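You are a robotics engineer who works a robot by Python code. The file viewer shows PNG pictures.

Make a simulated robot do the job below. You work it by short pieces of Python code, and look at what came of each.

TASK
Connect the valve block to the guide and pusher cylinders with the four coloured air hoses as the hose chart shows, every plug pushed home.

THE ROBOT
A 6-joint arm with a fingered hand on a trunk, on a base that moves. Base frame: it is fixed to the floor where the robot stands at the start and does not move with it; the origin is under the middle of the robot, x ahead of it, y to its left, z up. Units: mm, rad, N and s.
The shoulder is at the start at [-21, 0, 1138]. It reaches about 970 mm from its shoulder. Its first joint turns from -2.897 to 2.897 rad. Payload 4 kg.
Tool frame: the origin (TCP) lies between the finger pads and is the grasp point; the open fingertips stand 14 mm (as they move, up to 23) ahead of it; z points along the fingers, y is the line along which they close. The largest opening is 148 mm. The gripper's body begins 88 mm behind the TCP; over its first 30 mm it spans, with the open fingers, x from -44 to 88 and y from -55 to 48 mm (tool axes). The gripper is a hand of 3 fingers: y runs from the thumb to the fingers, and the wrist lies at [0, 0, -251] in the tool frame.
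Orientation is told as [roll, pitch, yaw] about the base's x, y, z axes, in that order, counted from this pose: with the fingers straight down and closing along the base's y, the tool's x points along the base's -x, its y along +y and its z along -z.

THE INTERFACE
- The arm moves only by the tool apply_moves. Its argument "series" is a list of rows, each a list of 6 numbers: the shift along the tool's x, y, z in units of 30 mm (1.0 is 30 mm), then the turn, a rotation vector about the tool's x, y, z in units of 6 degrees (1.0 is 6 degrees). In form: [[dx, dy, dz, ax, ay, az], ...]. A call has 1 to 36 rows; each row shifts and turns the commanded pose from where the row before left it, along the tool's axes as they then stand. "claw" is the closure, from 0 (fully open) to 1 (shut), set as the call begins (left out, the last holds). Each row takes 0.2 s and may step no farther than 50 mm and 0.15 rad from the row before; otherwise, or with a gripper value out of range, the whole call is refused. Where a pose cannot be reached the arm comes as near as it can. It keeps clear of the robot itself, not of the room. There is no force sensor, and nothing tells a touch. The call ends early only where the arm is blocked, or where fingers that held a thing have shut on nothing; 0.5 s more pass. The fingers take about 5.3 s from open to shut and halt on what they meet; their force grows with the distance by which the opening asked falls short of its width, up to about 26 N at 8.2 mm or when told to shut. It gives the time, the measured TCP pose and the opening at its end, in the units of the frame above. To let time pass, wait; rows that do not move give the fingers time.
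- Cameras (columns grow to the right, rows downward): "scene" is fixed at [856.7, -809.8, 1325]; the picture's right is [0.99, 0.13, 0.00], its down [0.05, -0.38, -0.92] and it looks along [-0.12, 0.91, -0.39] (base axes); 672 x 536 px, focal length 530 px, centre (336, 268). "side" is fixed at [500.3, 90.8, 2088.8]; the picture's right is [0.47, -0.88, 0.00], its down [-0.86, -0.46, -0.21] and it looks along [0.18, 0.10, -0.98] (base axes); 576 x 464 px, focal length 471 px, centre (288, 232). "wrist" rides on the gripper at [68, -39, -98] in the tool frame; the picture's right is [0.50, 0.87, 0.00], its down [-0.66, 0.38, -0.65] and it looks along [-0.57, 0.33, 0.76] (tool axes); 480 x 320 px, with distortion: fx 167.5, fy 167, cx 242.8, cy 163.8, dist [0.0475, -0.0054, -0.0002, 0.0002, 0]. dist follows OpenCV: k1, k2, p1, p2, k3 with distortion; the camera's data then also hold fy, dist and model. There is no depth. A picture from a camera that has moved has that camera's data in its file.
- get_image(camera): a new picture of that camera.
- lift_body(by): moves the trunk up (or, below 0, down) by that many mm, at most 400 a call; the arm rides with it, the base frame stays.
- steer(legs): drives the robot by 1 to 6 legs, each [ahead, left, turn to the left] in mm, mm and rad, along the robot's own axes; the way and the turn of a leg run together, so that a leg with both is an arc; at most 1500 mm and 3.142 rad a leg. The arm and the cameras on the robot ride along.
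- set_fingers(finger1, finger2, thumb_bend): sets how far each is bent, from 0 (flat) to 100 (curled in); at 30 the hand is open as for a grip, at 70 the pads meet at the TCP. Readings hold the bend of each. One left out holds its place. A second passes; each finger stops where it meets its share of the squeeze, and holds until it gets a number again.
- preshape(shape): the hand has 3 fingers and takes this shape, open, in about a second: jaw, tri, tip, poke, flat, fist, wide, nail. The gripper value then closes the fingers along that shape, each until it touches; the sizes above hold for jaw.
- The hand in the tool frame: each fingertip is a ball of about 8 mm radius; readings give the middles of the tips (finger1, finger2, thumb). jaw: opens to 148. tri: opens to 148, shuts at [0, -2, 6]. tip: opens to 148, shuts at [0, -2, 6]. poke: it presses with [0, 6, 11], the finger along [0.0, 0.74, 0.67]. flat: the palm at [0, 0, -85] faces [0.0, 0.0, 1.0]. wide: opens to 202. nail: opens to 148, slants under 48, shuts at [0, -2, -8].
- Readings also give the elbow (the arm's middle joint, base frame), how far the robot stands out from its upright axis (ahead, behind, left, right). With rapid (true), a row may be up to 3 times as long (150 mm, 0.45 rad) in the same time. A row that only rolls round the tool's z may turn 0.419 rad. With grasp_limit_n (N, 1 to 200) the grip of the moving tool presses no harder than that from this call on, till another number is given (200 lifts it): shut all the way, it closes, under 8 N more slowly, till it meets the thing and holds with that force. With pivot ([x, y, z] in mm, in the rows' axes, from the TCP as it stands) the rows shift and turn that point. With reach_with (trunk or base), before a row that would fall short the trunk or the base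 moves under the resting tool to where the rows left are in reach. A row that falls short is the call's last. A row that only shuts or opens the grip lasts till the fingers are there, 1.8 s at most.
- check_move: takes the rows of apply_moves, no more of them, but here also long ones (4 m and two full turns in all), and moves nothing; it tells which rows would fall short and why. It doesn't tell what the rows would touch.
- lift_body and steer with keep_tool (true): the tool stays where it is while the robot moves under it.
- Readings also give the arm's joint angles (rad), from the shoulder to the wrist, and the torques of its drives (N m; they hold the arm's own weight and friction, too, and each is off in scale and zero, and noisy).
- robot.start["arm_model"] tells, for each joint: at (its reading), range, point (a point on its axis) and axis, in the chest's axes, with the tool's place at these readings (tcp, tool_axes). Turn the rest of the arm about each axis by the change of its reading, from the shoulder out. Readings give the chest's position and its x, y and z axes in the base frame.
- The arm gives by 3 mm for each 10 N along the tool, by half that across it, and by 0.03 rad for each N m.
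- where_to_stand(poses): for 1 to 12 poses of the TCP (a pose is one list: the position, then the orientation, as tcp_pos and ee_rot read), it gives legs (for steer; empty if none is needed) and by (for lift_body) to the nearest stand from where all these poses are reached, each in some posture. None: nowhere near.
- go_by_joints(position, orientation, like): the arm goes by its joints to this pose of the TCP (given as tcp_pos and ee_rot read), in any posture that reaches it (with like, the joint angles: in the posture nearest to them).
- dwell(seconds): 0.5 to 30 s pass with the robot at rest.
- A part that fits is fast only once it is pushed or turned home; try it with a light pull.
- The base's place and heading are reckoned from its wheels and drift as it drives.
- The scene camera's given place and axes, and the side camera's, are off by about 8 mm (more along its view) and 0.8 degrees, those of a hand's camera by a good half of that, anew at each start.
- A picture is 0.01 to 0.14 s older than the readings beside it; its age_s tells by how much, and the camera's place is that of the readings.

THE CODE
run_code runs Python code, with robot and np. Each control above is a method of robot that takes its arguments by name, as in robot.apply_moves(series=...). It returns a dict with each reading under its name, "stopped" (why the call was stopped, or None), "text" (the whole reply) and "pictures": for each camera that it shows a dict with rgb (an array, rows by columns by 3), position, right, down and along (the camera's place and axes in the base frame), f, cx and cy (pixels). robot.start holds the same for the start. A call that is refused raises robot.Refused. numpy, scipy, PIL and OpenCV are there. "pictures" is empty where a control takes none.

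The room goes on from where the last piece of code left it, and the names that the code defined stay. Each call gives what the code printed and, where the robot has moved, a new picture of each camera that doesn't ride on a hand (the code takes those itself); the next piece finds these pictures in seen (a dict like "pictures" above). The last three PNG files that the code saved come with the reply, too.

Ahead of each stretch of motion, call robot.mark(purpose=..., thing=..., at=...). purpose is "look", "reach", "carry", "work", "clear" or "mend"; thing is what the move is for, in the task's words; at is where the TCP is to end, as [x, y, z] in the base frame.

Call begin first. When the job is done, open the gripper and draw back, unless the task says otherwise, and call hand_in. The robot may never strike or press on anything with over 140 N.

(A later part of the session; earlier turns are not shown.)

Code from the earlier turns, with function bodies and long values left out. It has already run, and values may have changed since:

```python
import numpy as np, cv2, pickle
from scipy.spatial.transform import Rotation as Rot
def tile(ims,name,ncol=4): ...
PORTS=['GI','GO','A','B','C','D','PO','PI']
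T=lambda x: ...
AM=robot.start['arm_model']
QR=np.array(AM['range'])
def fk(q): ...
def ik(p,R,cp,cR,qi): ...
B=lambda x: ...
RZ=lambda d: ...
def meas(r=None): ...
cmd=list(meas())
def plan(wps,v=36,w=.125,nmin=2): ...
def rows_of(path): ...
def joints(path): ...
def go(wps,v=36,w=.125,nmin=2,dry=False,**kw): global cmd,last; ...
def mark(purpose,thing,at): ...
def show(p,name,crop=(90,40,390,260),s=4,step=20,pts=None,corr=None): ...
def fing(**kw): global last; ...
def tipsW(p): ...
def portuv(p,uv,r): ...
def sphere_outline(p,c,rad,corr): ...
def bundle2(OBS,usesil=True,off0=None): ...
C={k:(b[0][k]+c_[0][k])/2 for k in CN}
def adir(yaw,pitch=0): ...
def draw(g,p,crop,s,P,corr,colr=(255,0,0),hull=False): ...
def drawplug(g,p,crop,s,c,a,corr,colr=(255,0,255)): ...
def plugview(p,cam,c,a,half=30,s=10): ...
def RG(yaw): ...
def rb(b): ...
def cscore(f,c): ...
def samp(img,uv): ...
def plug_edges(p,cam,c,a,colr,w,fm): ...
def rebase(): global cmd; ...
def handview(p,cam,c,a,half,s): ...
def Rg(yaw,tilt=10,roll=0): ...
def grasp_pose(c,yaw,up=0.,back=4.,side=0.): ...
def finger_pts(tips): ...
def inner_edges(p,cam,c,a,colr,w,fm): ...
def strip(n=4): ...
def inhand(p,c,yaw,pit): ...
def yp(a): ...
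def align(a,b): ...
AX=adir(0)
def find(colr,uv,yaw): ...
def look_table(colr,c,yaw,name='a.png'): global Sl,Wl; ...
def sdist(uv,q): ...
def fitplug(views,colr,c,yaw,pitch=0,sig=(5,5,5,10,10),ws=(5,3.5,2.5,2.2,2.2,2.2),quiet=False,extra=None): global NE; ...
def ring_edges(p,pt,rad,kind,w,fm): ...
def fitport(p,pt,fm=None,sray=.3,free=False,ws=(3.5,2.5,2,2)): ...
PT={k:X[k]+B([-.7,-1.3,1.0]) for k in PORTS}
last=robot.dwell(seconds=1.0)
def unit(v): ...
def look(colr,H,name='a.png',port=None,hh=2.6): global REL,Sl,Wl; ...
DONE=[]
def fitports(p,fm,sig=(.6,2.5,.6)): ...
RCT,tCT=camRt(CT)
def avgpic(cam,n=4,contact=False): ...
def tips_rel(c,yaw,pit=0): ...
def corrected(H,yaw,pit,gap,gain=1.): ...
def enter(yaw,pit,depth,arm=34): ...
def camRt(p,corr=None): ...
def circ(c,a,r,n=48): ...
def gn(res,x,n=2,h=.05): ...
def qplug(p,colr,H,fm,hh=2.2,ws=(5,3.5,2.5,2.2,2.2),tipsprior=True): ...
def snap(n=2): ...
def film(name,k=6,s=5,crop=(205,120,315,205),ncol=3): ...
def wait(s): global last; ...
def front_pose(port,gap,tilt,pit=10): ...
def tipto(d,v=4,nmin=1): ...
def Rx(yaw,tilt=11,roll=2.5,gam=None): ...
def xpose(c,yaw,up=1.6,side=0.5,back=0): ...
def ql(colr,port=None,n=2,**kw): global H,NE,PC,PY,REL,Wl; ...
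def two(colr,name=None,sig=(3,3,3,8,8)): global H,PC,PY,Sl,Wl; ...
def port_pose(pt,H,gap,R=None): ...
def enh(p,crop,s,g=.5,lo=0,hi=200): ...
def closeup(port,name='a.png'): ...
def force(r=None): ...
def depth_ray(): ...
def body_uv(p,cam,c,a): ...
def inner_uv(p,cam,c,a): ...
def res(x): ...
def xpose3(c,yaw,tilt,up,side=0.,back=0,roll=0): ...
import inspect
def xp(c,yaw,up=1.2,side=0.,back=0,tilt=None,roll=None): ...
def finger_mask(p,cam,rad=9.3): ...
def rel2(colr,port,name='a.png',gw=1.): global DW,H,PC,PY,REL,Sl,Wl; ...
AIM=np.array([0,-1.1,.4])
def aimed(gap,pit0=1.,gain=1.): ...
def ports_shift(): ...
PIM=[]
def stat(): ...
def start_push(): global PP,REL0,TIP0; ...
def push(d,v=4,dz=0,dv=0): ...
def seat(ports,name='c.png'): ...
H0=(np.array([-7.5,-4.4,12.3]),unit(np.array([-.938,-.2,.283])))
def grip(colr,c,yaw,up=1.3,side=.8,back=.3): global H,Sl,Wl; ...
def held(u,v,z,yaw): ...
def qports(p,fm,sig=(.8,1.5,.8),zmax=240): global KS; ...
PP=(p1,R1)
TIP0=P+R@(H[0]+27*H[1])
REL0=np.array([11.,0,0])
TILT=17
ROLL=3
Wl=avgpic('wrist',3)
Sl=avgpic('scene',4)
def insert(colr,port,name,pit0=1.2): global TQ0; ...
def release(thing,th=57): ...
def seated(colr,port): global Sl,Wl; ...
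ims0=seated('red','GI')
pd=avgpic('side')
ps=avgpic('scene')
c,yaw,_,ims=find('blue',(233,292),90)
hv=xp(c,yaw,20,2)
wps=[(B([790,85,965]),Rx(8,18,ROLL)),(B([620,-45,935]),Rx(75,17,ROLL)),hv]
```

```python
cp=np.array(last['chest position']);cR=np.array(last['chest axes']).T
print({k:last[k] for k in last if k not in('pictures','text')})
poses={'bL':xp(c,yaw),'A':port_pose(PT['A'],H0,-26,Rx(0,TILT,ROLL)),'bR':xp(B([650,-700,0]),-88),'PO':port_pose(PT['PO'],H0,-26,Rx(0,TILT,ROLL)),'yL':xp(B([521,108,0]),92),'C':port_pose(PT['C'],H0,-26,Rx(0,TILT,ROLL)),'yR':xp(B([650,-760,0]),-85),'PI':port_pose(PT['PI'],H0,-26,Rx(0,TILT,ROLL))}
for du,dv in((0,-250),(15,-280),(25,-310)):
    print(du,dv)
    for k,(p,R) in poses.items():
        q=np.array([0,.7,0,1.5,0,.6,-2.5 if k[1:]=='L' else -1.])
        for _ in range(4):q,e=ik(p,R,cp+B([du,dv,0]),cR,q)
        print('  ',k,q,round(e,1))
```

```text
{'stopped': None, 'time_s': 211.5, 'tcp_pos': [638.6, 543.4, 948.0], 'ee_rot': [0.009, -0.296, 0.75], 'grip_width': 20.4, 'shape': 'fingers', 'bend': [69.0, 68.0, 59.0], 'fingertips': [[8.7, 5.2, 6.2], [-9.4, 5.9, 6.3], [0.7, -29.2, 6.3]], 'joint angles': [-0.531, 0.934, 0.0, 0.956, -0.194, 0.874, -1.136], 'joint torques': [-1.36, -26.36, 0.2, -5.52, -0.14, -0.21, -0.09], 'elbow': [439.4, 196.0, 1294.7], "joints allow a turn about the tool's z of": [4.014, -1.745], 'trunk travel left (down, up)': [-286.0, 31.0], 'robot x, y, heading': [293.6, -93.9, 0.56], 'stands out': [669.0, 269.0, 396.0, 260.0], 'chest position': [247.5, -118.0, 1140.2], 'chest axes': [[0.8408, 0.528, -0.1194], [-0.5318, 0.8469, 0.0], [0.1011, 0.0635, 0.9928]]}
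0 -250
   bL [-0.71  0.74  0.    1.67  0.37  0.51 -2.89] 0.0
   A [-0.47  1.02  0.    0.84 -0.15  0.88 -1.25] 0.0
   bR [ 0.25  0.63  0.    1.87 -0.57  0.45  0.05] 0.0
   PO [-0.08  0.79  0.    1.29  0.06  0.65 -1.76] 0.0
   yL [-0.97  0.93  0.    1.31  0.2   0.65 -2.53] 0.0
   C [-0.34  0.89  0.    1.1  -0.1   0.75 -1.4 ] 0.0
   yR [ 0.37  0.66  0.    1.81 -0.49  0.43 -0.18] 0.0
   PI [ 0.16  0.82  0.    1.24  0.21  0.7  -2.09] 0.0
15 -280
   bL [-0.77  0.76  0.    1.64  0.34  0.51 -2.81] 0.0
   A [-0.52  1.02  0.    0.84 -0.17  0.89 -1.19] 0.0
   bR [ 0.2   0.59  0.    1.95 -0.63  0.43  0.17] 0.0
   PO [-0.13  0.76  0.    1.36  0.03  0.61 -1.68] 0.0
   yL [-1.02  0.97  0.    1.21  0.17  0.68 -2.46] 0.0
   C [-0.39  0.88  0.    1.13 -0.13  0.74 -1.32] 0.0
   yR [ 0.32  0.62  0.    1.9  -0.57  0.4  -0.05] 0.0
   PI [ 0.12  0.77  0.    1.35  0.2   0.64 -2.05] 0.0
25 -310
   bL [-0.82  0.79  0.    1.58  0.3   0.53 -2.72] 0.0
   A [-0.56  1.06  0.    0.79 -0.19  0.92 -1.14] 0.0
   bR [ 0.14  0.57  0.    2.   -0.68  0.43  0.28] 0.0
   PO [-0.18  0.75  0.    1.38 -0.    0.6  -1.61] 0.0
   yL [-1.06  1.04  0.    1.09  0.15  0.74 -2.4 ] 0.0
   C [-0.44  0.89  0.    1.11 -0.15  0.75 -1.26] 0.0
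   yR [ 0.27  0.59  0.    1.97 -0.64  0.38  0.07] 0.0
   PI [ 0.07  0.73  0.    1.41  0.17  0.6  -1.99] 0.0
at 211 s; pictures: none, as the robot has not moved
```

```python
cbL,ybL=c.copy(),yaw
mark('reach','blue hose plug',xp(c,yaw)[0])
go([(B([780,125,962]),Rx(12,18,ROLL)),(hv[0]+B([0,270,55]),hv[1])])
cp0=np.array(last['chest position']);cR0=np.array(last['chest axes']).T;cmd0=list(cmd);q0=last['joint angles']
r=robot.steer(legs=[[0,-270,0]]);last=r;print(r['text'])
cp1=np.array(last['chest position']);cR1=np.array(last['chest axes']).T
D=Rot.from_matrix(cR1@cR0.T).as_matrix()
cmd=[cp1+D@(cmd0[0]-cp0),D@cmd0[1]];P,R=meas()
print(T(cp1-cp0),np.degrees(Rot.from_matrix(D).as_rotvec()),T(P-cmd[0]),np.degrees(Rot.from_matrix(R@cmd[1].T).as_rotvec()),q0)
Wl=avgpic('wrist');Sl=avgpic('scene');Dl=avgpic('side')
show(Wl,'a.png',(0,0,480,320),3,40,pts=[PT[k] for k in PORTS]+[cbL],corr=C['wrist'])
tile([handview(Sl,'scene',P,adir(yaw),28,10),plugview(Wl,'wrist',cbL,adir(ybL),28,10)],'b.png',2)
```

```text
t 215.0 rows 15 stopped None at [576.26 201.95 941.4 ] err [-0.37  0.35  0.21] [-0.17 -0.04  0.16] tq [-1.28, -21.61, 0.11, -4.47, 0.25, -0.25, -0.07]
time_s: 218.1
tcp_pos: [519.2, 251.4, 940.1]
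ee_rot: [0.004, -0.298, 2.261]
grip_width: 20.4
shape: fingers
bend: [69.0, 68.0, 59.0]
fingertips: [[8.7, 5.2, 6.2], [-9.4, 5.9, 6.3], [0.7, -29.2, 6.3]]
joint angles: [-0.75, 0.634, 0.0, 1.616, 0.278, 0.654, -2.744]
joint torques: [-1.72, -20.85, 0.15, -5.08, 0.06, -0.05, 0.01]
elbow: [511.5, -77.9, 1391.1]
trunk travel left (down, up): [-286.0, 31.0]
robot x, y, heading: [432.6, -324.6, 0.554]
stands out: [449.0, 269.0, 483.0, 260.0]
chest position: [391.9, -352.4, 1140.9]
chest axes: [[0.8435, 0.5236, -0.1194], [-0.5275, 0.8496, -0.0004], [0.1012, 0.0633, 0.9928]]
[  -7.36 -275.21    0.7 ] [-0.02 -0.01 -0.29] [ 0.67  2.32 -1.59] [-0.04 -0.2   0.08] [-0.75, 0.634, 0.0, 1.616, 0.276, 0.654, -2.745]
at 218 s; pictures: scene, side, a.png, b.png
```

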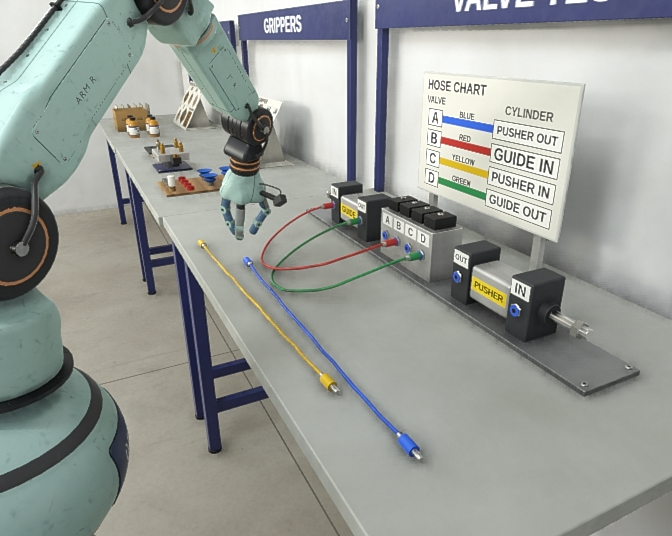

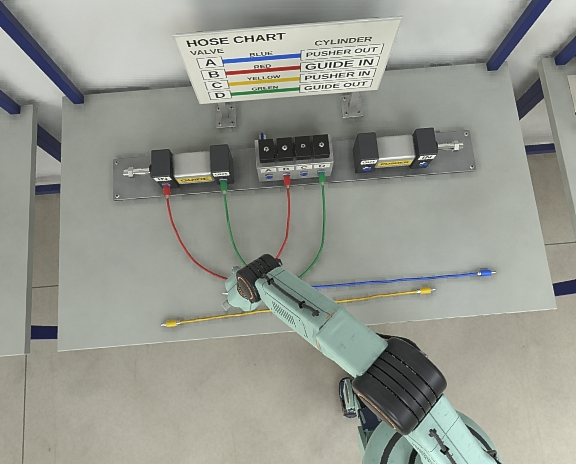

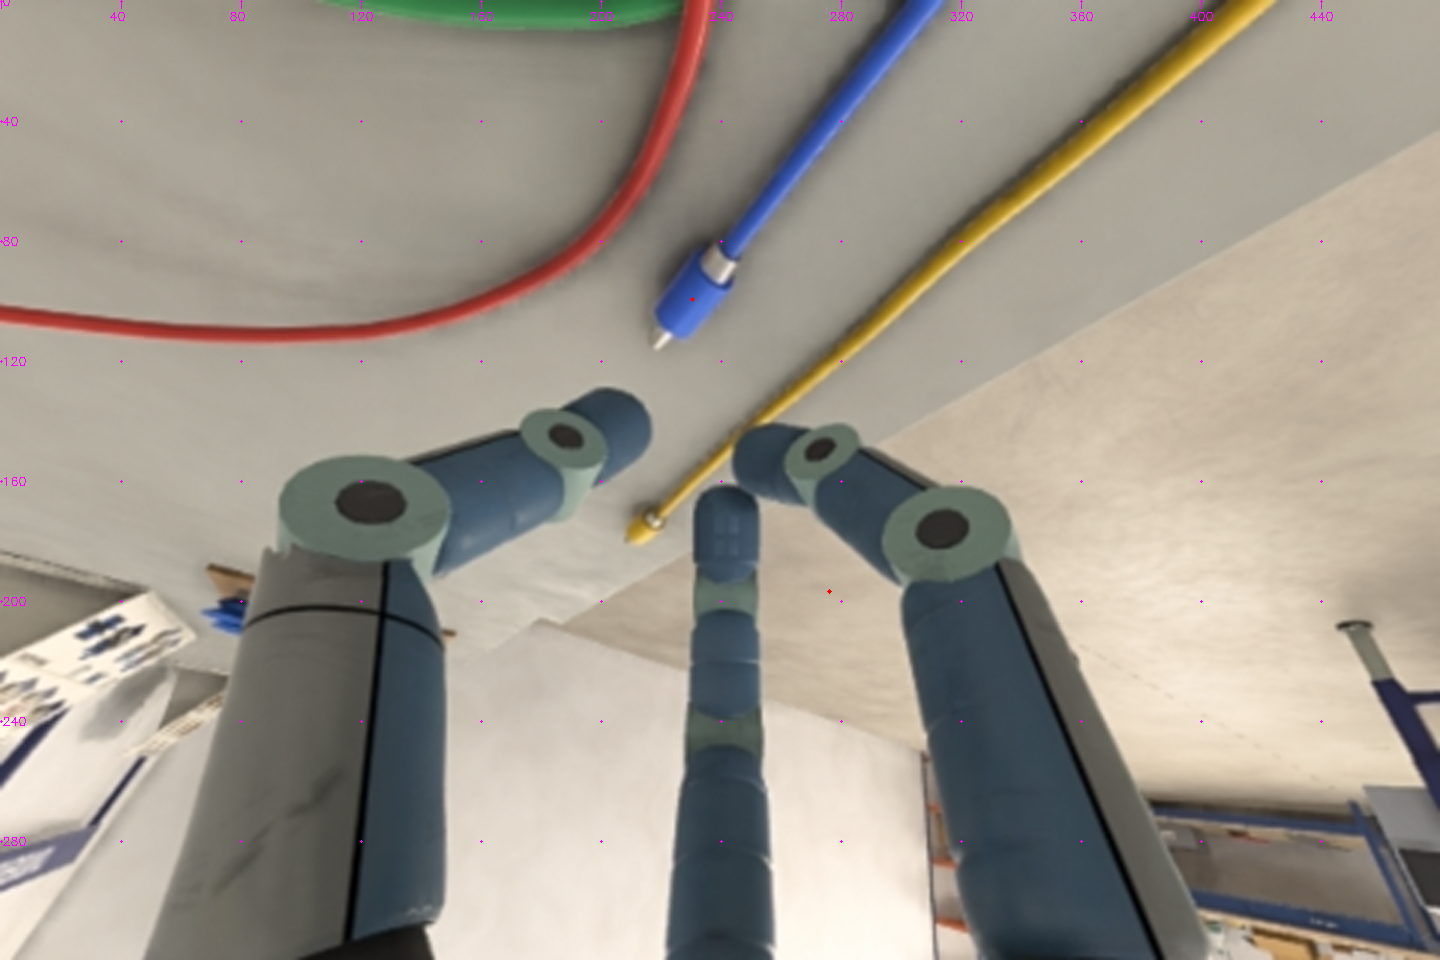

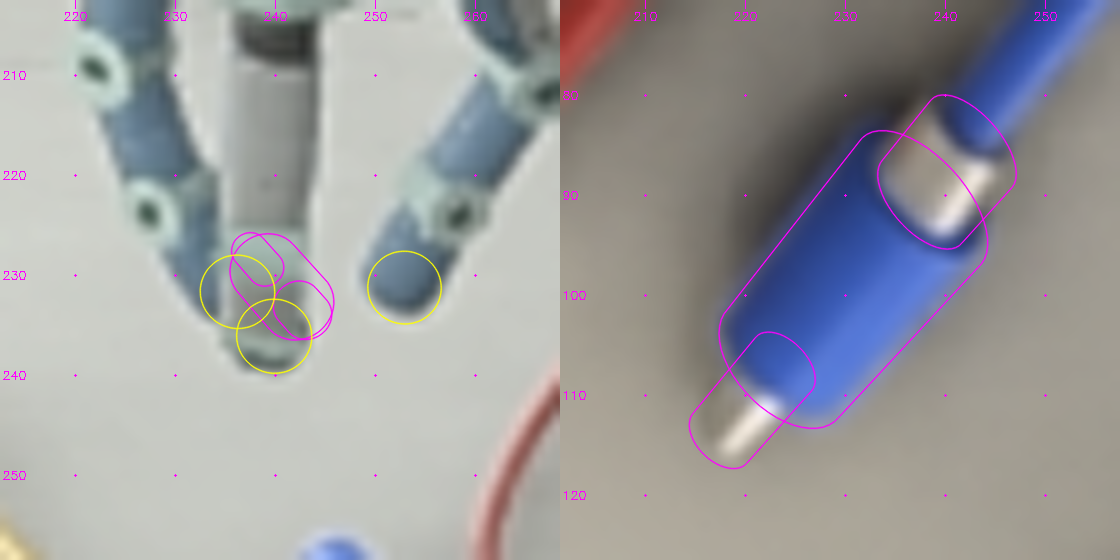

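```python
Dz=RZ(-0.29);b0=np.array([293.6,-93.9,0]);b1=np.array([432.6,-324.6,0])
e1=b1+Dz@(cmd0[0]-b0);print(T(e1),T(cmd[0]),T(P-B([-.4,.4,.2])))
pc=np.average([e1,cmd[0],P-B([-.4,.4,.2])],0,[.45,.25,.3]);pc[2]=cmd0[0][2]
cmd=[pc,Dz@cmd0[1]]
BIAS=B([-.2,.5,0])
c,yaw=look_table('blue',cbL,ybL)
go([xp(c,yaw,18,2)],v=20)
c,yaw=look_table('blue',c,yaw)
```

```text
[569.   -69.5  941.19] [571.48 -75.91 941.69] [572.55 -73.99 939.9 ]
plug [587.75 -54.91 857.6   89.83  -0.05] n [66] 28 rms px 0.11 sig [0.09 0.17 0.15 0.51 0.29]
[-26.33  20.32  74.51  -9.2   22.98  79.74]
rows 5 ikerr 0.0 
 [-1.82  0.63  0.    1.47  0.28 -0.05 -3.69] [-0.75  1.38  0.    1.62  0.56  0.65 -2.74] [1.07 0.64 0.   0.11 0.24 0.65 0.86]
every row is in reach
fingertips at the last pose, as now bent (base frame): [[523.0, 248.0, 876.0], [510.0, 261.0, 881.0], [543.0, 277.0, 878.0]]
Traceback (most recent call last):
  File "code109", line 8, in <module>
    go([xp(c,yaw,18,2)],v=20)
    ~~^^^^^^^^^^^^^^^^^^^^^^^
  File "code8", line 40, in go
    if not dry: raise RuntimeError('path not ok')
                ^^^^^^^^^^^^^^^^^^^^^^^^^^^^^^^^^
RuntimeError: path not ok
at 218 s; pictures: scene, side, a.png
```

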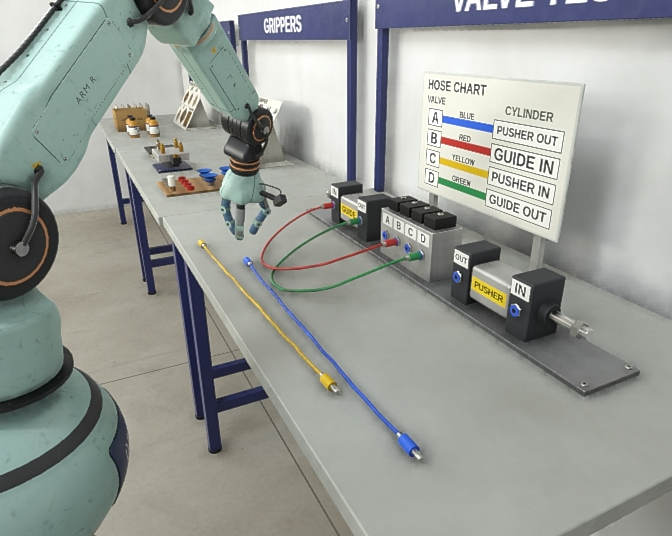

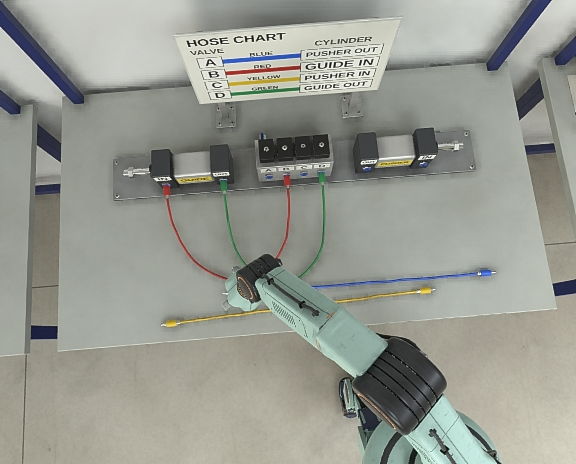

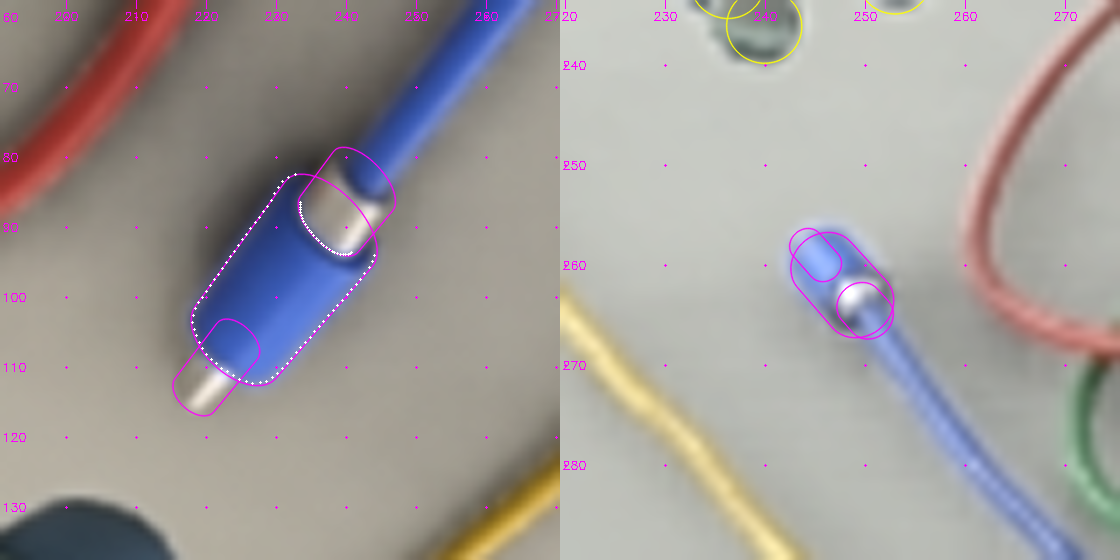

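```python
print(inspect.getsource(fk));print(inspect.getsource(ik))
import types
used=set()
for n,f in list(globals().items()):
    if isinstance(f,types.FunctionType) and f.__globals__ is globals():
        def names(co):
            s=set(co.co_names)
            for k in co.co_consts:
                if isinstance(k,types.CodeType):s|=names(k)
            return s
        hit=names(f.__code__)&{'q0','b0','b1','e1','D','cp0','cR0','cp','cR','cp1','cR1','Dz','pc','poses','Dl','q','e','k','r','S','F','d','tp','pd','ps','u','v','g','mid','hv'}
        if hit:print(n,hit)
print(robot.start['arm_model'])
```

```text
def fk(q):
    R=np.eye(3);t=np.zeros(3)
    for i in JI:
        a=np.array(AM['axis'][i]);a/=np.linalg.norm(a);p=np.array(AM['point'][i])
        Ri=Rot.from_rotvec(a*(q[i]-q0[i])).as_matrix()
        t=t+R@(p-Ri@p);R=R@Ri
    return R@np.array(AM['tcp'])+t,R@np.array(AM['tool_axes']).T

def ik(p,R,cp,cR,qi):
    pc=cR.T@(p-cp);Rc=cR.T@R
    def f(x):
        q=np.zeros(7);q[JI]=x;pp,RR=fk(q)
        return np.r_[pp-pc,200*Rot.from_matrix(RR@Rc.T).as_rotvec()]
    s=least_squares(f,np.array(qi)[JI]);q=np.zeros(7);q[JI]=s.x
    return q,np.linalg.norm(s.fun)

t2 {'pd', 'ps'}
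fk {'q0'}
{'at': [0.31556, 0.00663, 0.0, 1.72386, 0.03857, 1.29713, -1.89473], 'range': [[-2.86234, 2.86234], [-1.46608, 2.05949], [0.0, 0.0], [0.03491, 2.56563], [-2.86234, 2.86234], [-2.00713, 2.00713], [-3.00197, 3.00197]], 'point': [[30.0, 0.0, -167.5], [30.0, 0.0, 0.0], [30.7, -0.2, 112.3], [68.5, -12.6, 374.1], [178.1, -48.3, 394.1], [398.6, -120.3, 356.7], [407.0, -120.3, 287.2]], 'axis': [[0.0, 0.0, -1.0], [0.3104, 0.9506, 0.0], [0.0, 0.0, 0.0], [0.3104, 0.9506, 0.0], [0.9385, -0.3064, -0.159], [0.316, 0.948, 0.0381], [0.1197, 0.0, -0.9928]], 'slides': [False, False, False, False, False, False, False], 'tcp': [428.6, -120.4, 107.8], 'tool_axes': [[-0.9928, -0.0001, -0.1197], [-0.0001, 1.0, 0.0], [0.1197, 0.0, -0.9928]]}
at 218 s; pictures: none, as the robot has not moved
```

```python
q0=np.array(AM['at'])
cmd=[B([572.0,-74.4,941.19]),cmd[1]]
go([xp(c,yaw,18,2)],v=20)
c,yaw=look_table('blue',c,yaw)
```

```text
t 219.4 rows 5 stopped None at [577.01 -67.81 884.8 ] err [0.05 0.92 0.61] [-0.13  0.07  0.15] tq [-1.5, -22.12, 0.1, -4.25, 0.25, -0.21, -0.08]
plug [588.14 -54.5  857.6   89.79   0.05] n [53] 26 rms px 0.11 sig [0.11 0.22 0.15 0.56 0.29]
[-20.93  15.6   18.38  -3.91  18.88  23.63]
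at 219 s; pictures: scene, side, a.png
```

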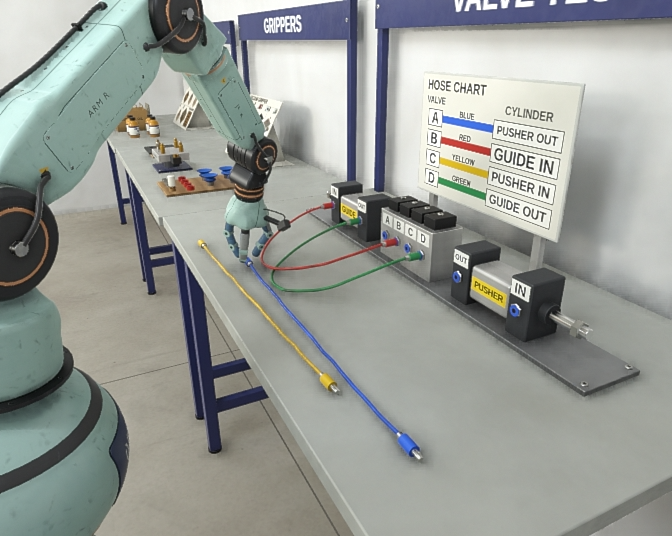

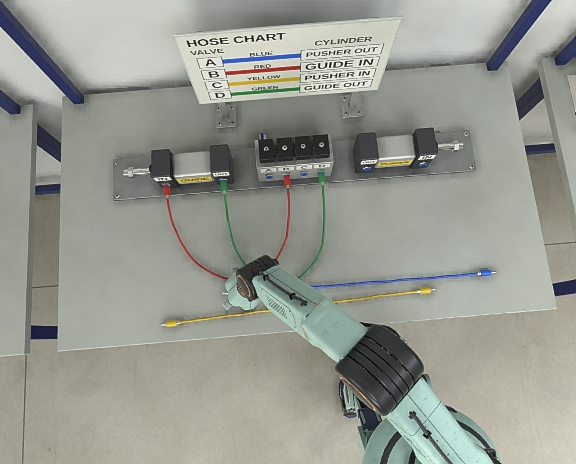

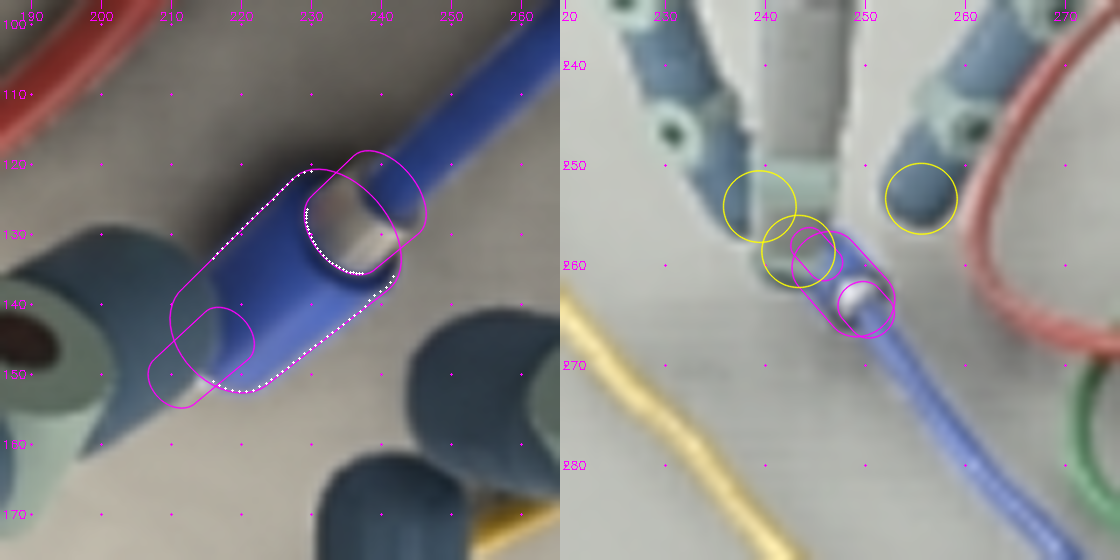

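```python
H0=(np.array([-7.8,-4.6,11.6]),unit(np.array([-.945,-.17,.28])))
grip('blue',c,yaw,0.3,.6,0)
```

```text
t 220.6 rows 4 stopped None at [577.61 -69.99 866.8 ] err [-1.13 -1.68  0.31] [-0.13  0.07  0.07] tq [-1.81, -22.26, 0.21, -4.28, 0.13, -0.18, -0.02]
t 221.9 bend [70.0, 68.0, 68.0] tips [[5.1, 6.9, 4.4], [-6.2, 9.0, 6.7], [0.3, -15.2, 8.4]] w 7.7 stopped None err [ 0.2  -1.84  3.11]
plug [582.2  -57.96 860.    90.55  -1.09] n [22] 12 rms px 0.2 sig [0.63 1.24 0.87 1.1  0.97]
[[-16.9, 9.1, 3.4], [-5.9, 12.8, 4.7], [-8.1, -11.9, 1.0]]
(array([-8.59, -4.51, 12.41]), array([-0.94, -0.14,  0.31]))
at 222 s; pictures: scene, side, a.png
```

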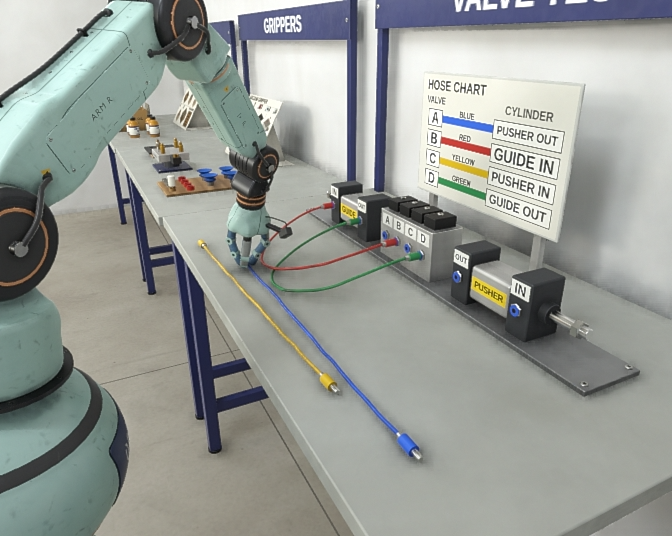

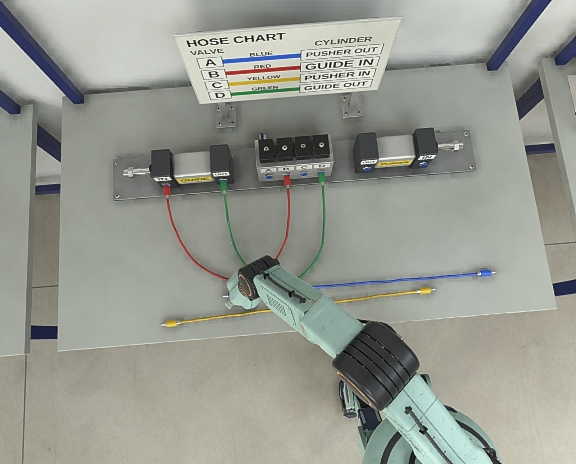

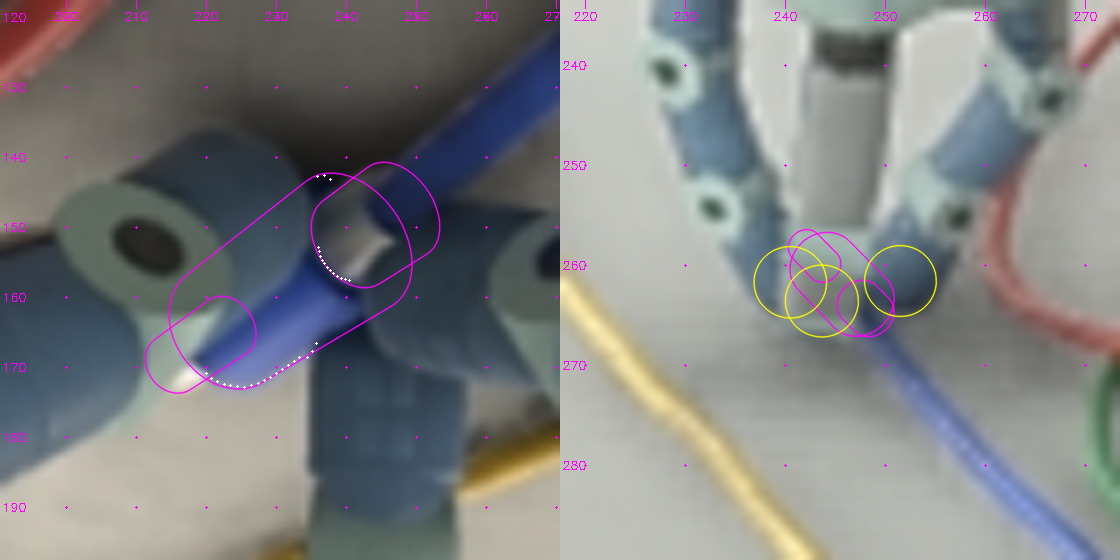

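```python
H=H0
pp=port_pose(PT['A']+B(AIM)+B([0,.5,-1.3]),H,7,Rx(0,TILT,ROLL))
mark('carry','blue hose plug to port A',pp[0])
p0,R0=cmd
go([(p0+B([-2,-3,40]),R0),held(610,-95,990,78),held(710,-150,985,42),held(790,-171,935,8),held(822,-174,914,0)],v=28,w=.11)
TQ0=np.array(last['joint torques'])
rel2('blue','A')
```

```text
t 226.4 rows 20 stopped None at [ 809.4  -173.21  922.1 ] err [-1.2  -1.84 -0.83] [-0.06 -0.04  0.08] tq [-1.88, -25.96, 0.23, -5.86, -0.12, -0.32, 0.03]
plug [ 824.54 -177.73  914.31    0.56    1.28] n [19, 8] 11 rms px 0.2 sig [0.95 0.48 0.68 1.16 1.05]
REL [-24.02  -4.22   2.13] shift [-1.36 -1.16 -1.36] [('A', 17), ('A', 36), ('C', 36), ('C', 72)] H [-9.43 -8.64 12.51] [-95.22 -16.13  25.93] [[-18.5, 7.2, 4.7], [-6.4, 11.7, 6.2], [-8.4, -12.4, 3.0]] knuckle u 828.0 tilt 16.3
at 226 s; pictures: scene, side, a.png
```

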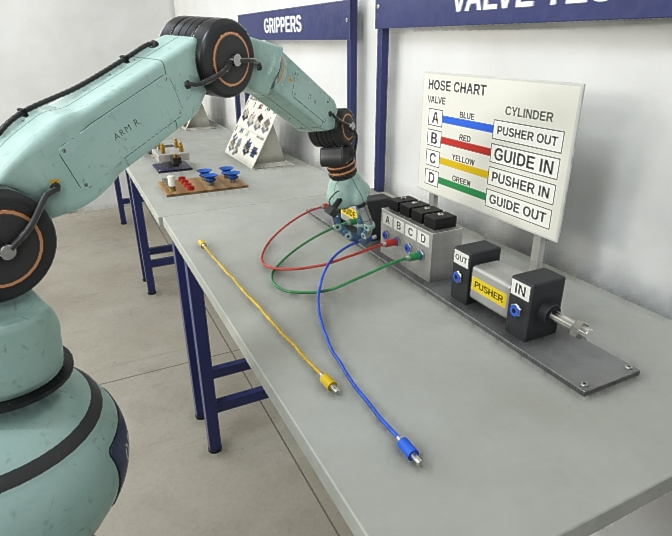

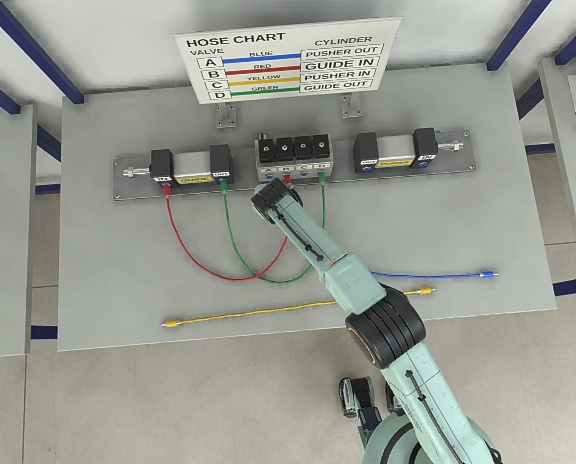

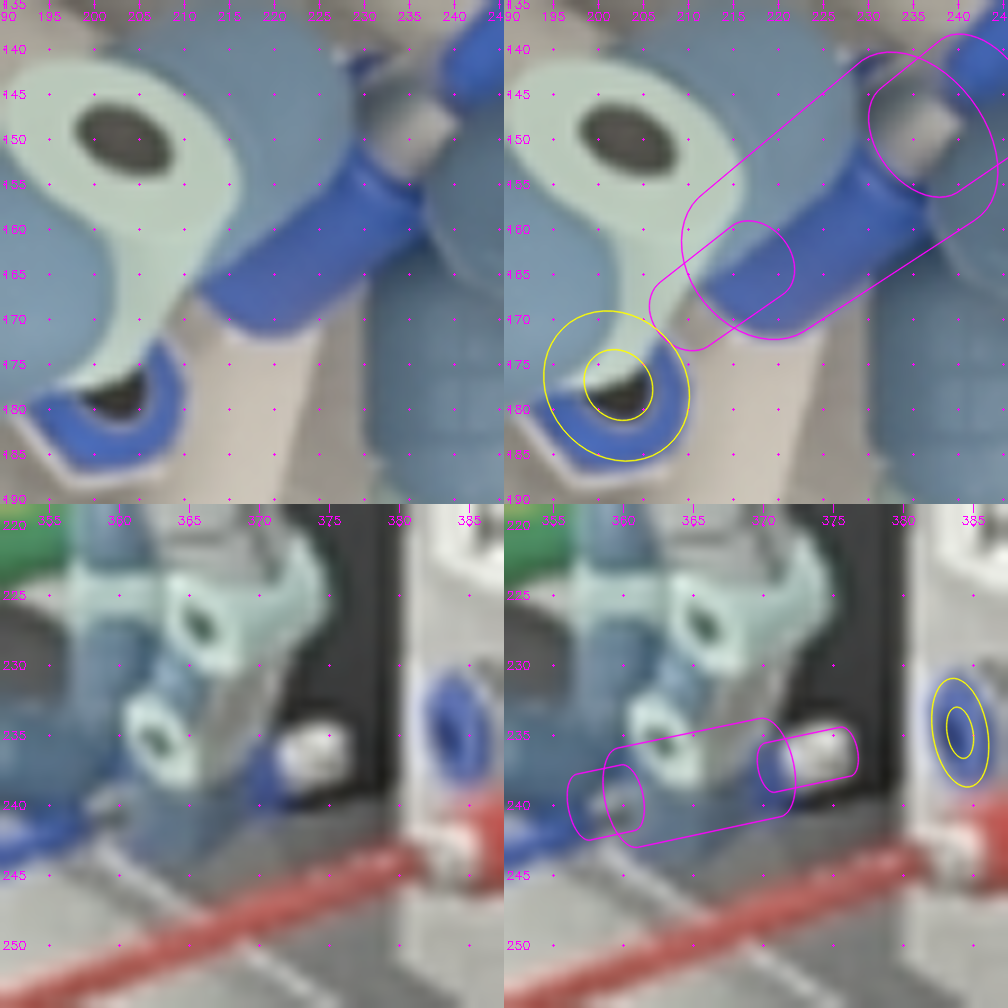

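```python
print(last['bend'],last['fingertips'])
Hb=H
go([aimed(4,1.2,.7)],v=8)
TQ0=np.array(last['joint torques'])
rel2('blue','A');print(last['bend'],last['fingertips'])
```

```text
[71.0, 70.0, 65.0] [[5.9, 1.5, 3.6], [-6.8, 4.0, 5.5], [-0.3, -19.5, 6.8]]
t 227.7 rows 5 stopped None at [ 828.71 -167.8   921.4 ] err [-1.96  0.17  0.16] [-0.03  0.02 -0.09] tq [-2.0, -25.95, 0.1, -5.98, -0.21, -0.35, 0.02]
plug [ 845.79 -174.01  911.9     2.      2.52] n [21, 8] 9 rms px 0.26 sig [1.18 0.52 0.84 1.11 1.05]
REL [-2.8   0.17  0.3 ] shift [-0.87  0.33 -1.11] [('A', 7), ('A', 0), ('C', 35), ('C', 68)] H [-10.52  -8.45  14.07] [-96.27 -12.74  23.88] [[-19.6, 7.4, 6.3], [-7.2, 11.5, 7.6], [-10.2, -12.5, 4.4]] knuckle u 848.7 tilt 16.2
[71.0, 70.0, 65.0] [[5.9, 1.5, 3.6], [-6.8, 4.0, 5.5], [-0.3, -19.5, 6.8]]
at 228 s; pictures: scene, side, a.png
```

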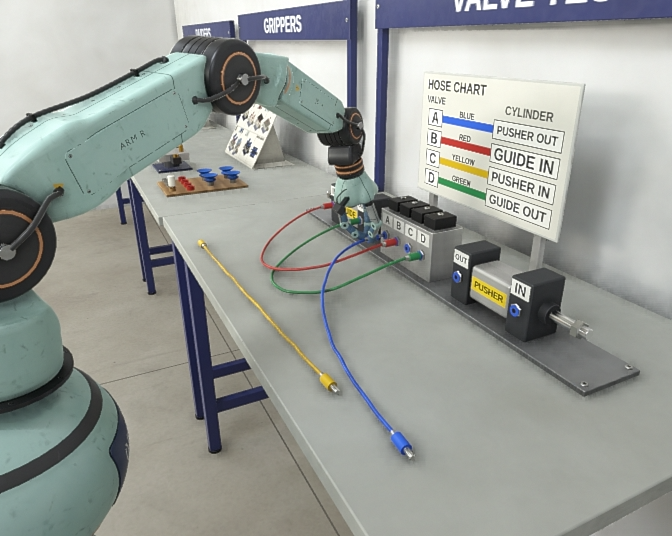

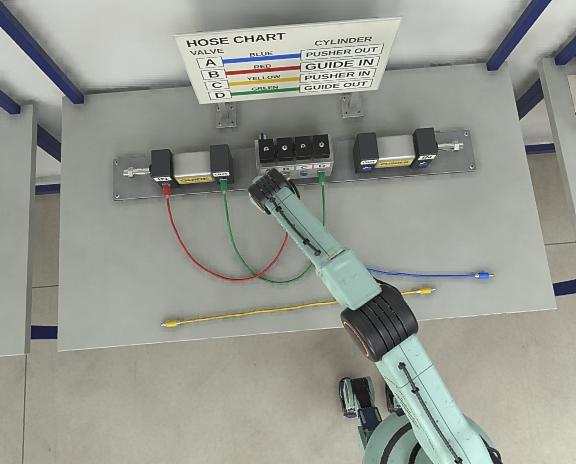

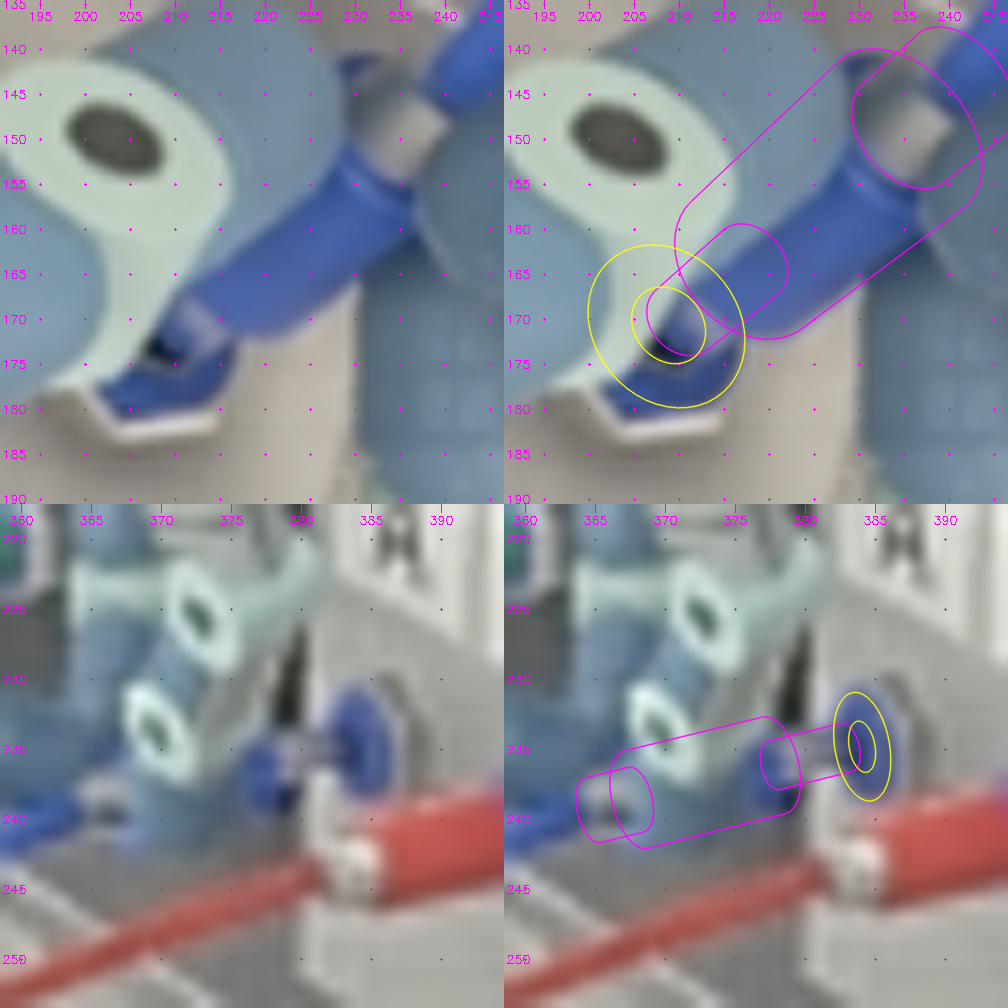

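```python
def fixH(Hn,port):
    global H,REL,PY
    H=Hn;P,R=Wl['tool'];c_=P-DW+R@H[0];a_=R@H[1];PY=tuple(yp(a_));REL=T(c_+27*a_-PT[port]);print('REL',REL,'PY',np.round(PY,1))
fixH((Hb[0]+1.0*unit(tCT-Hb[0]),Hb[1]),'A')
mark('work','push blue hose plug into port A',aimed(-15)[0])
if abs(REL[1]-AIM[1])<1.7 and abs(REL[2]-AIM[2])<1.7:
    start_push()
    F,d=push(5)
    if F<8:F,d=push(22,v=5)
    tile(PIM,'a.png',2)
```

```text
REL [-4.92 -1.53  1.47] PY [0.1 1.2]
t 229.0 rows 5 stopped None at [ 837.45 -168.13  919.9 ] err [-3.15 -0.61 -0.34] [-0.14 -0.1  -0.04] tq [-0.71, -27.16, 0.27, -7.14, -0.47, -1.81, -0.15]
   F [ 6.2  1.7 -1.6] tip [ 3.8 -1.9 -0. ] knuckle 856.5 [71.0, 70.0, 65.0]
t 230.6 rows 6 stopped None at [ 849.05 -169.02  923.9 ] err [-8.55 -1.5   3.66] [-0.33  0.39 -0.12] tq [-0.24, -26.93, 0.19, -8.62, -0.81, -6.26, -0.23]
   F [ 24.3  10.  -10.7] tip [15.3 -2.8  3.7] knuckle 867.8 [68.0, 71.0, 68.0]
at 231 s; pictures: scene, side, a.png
```

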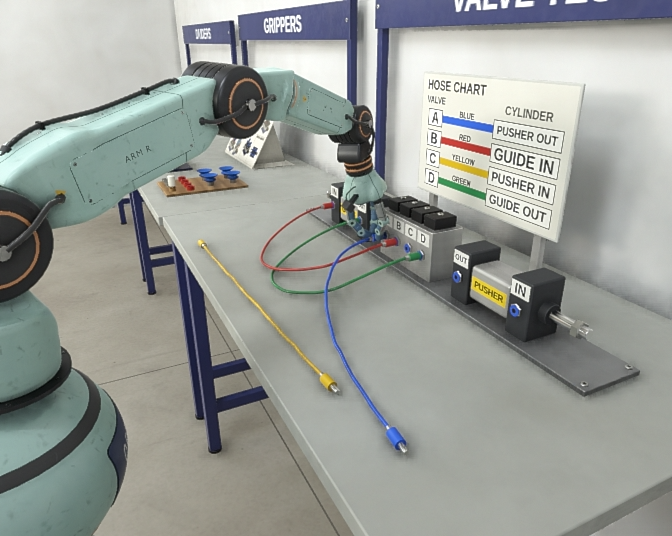

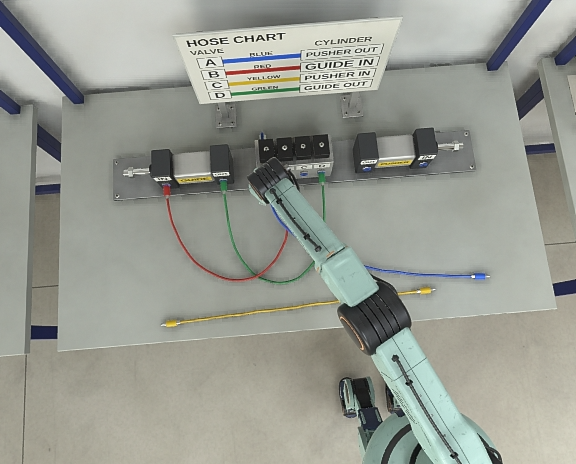

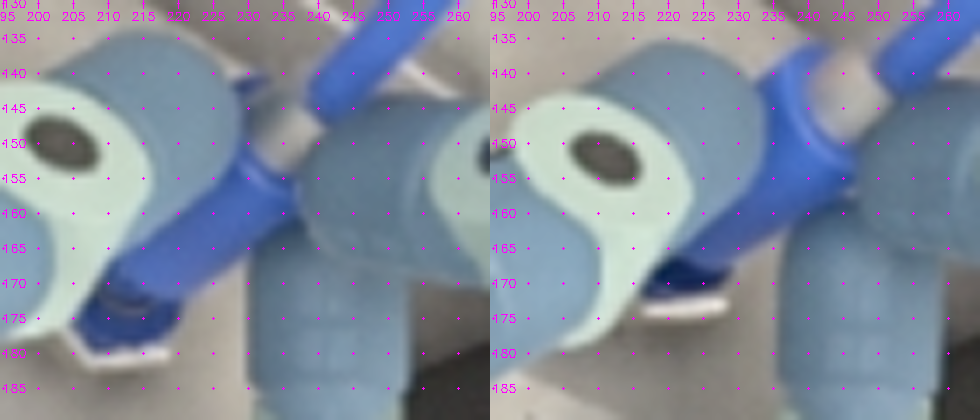

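```python
OFS=B([-.6,-.3,-.6])
p1=PT['A']+(B([845.46,-303.9,916.9])-PT['D'])+OFS;R1=Rx(0,24,0)
mark('mend','blue hose plug in port A',p1)
go([(np.r_[(p1+B([1,-1,0]))[:2],cmd[0][2]+2],cmd[1])],v=6);print(force())
fing(finger1=68,finger2=68,thumb_bend=59)
Wl=avgpic('wrist',3);Sl=avgpic('scene',4)
c,yaw,pit,ims=fitplug([(Wl,'wrist'),(Sl,'scene')],'blue',PT['A']-AX*17,0,3,(4,1,1,3,3));print(T(c-PT['A']));tile(ims,'a.png',2)
```

```text
t 231.8 rows 4 stopped None at [ 846.05 -168.5   922.9 ] err [ 0.15 -1.32  0.66] [-0.1  -0.33  0.14] tq [-4.05, -24.21, 0.16, -4.19, 0.79, 0.07, 0.23]
[-3.2  2.4 -2.5]
t 232.9 bend [68.0, 68.0, 58.0] tips [[9.7, 5.7, 5.6], [-10.0, 6.5, 6.6], [0.3, -28.1, 5.7]] w 21.2 stopped None err [-1.12  0.58  0.56]
plug [ 858.9  -172.77  910.99   -0.21    1.57] n [41, 4] 26 rms px 0.21 sig [0.89 0.38 0.62 0.87 1.24]
[-16.65   0.48  -1.79]
at 233 s; pictures: scene, side, a.png
```

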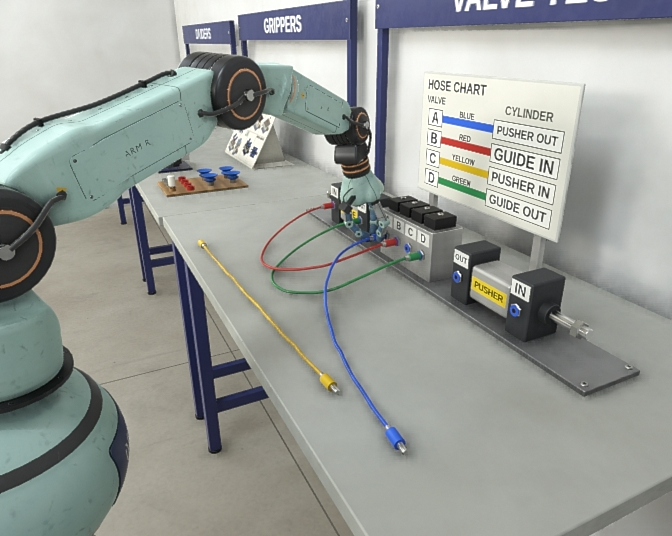

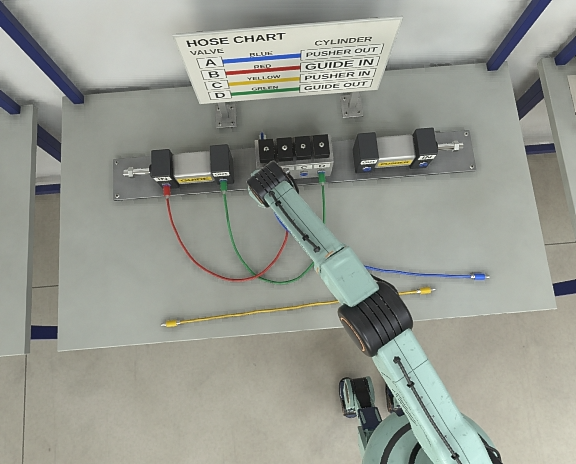

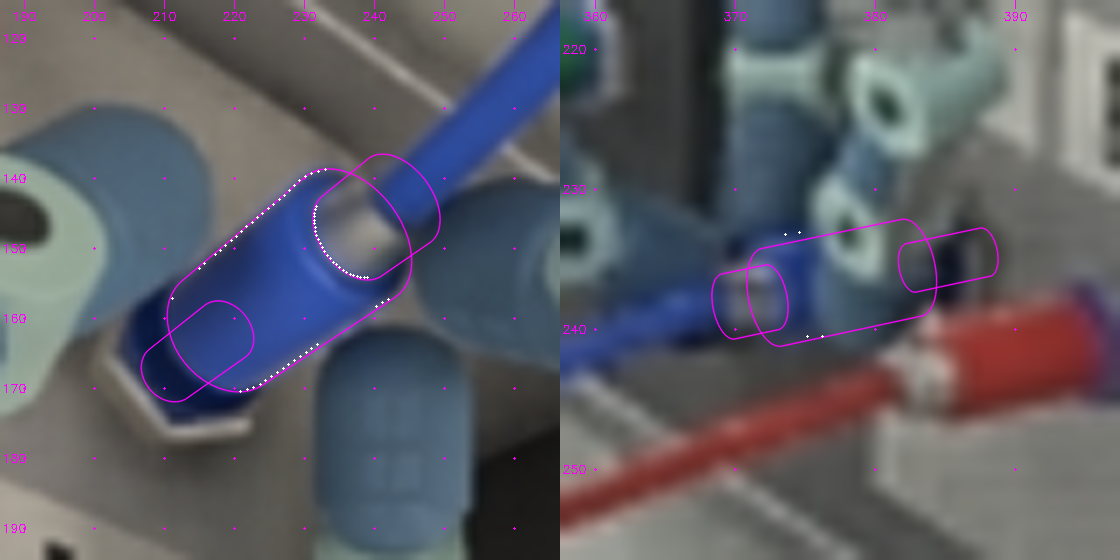

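```python
def regrip(colr,name,c):
    global TQ0,Wl,H,PP,TIP0,REL0
    p1=c+B([-13.6,5.9,5.7]);R1=Rx(0,24,0)
    go([(p1,R1)],v=6,w=.08)
    TQ0=np.array(last['joint torques'])
    fing(finger1=72,finger2=72,thumb_bend=68)
    Wl=snap();H=inhand(Wl,c,0,2);PP=(p1,R1);P,R=meas();TIP0=P+R@(H[0]+27*H[1]);REL0=np.array([11.,0,0]);PIM.clear();stat()
    mark('work',f'press {colr} hose plug home in {name}',p1+B([6,0,0]))
    F,d=push(14.5,dv=-1.2,dz=.9)
    tile(PIM,'a.png',2)
regrip('blue','port A',c)
```

```text
t 234.2 rows 4 stopped None at [ 844.75 -166.1   917.1 ] err [-0.55  0.77  0.41] [ 0.   -0.15  0.02] tq [-1.64, -26.73, 0.13, -5.47, -0.33, -0.42, 0.0]
t 235.3 bend [70.0, 70.0, 68.0] tips [[5.7, 6.6, 5.6], [-5.2, 4.1, 5.7], [-0.4, -19.0, 9.5]] w 10.3 stopped None err [-2.08 -1.93  3.21]
   F [ 4.2  5.7 -4.8] tip [11.  0.  0.] knuckle 854.9 [70.0, 70.0, 68.0]
t 236.8 rows 6 stopped None at [ 852.34 -167.11  918.7 ] err [-7.47  0.96  1.11] [-0.09  0.36 -0.16] tq [1.99, -29.64, 0.36, -9.44, -1.88, -4.48, -0.26]
   F [20.1  4.5 -4.8] tip [20.   1.7 -1.5] knuckle 865.0 [69.0, 71.0, 66.0]
at 237 s; pictures: scene, side, a.png
```

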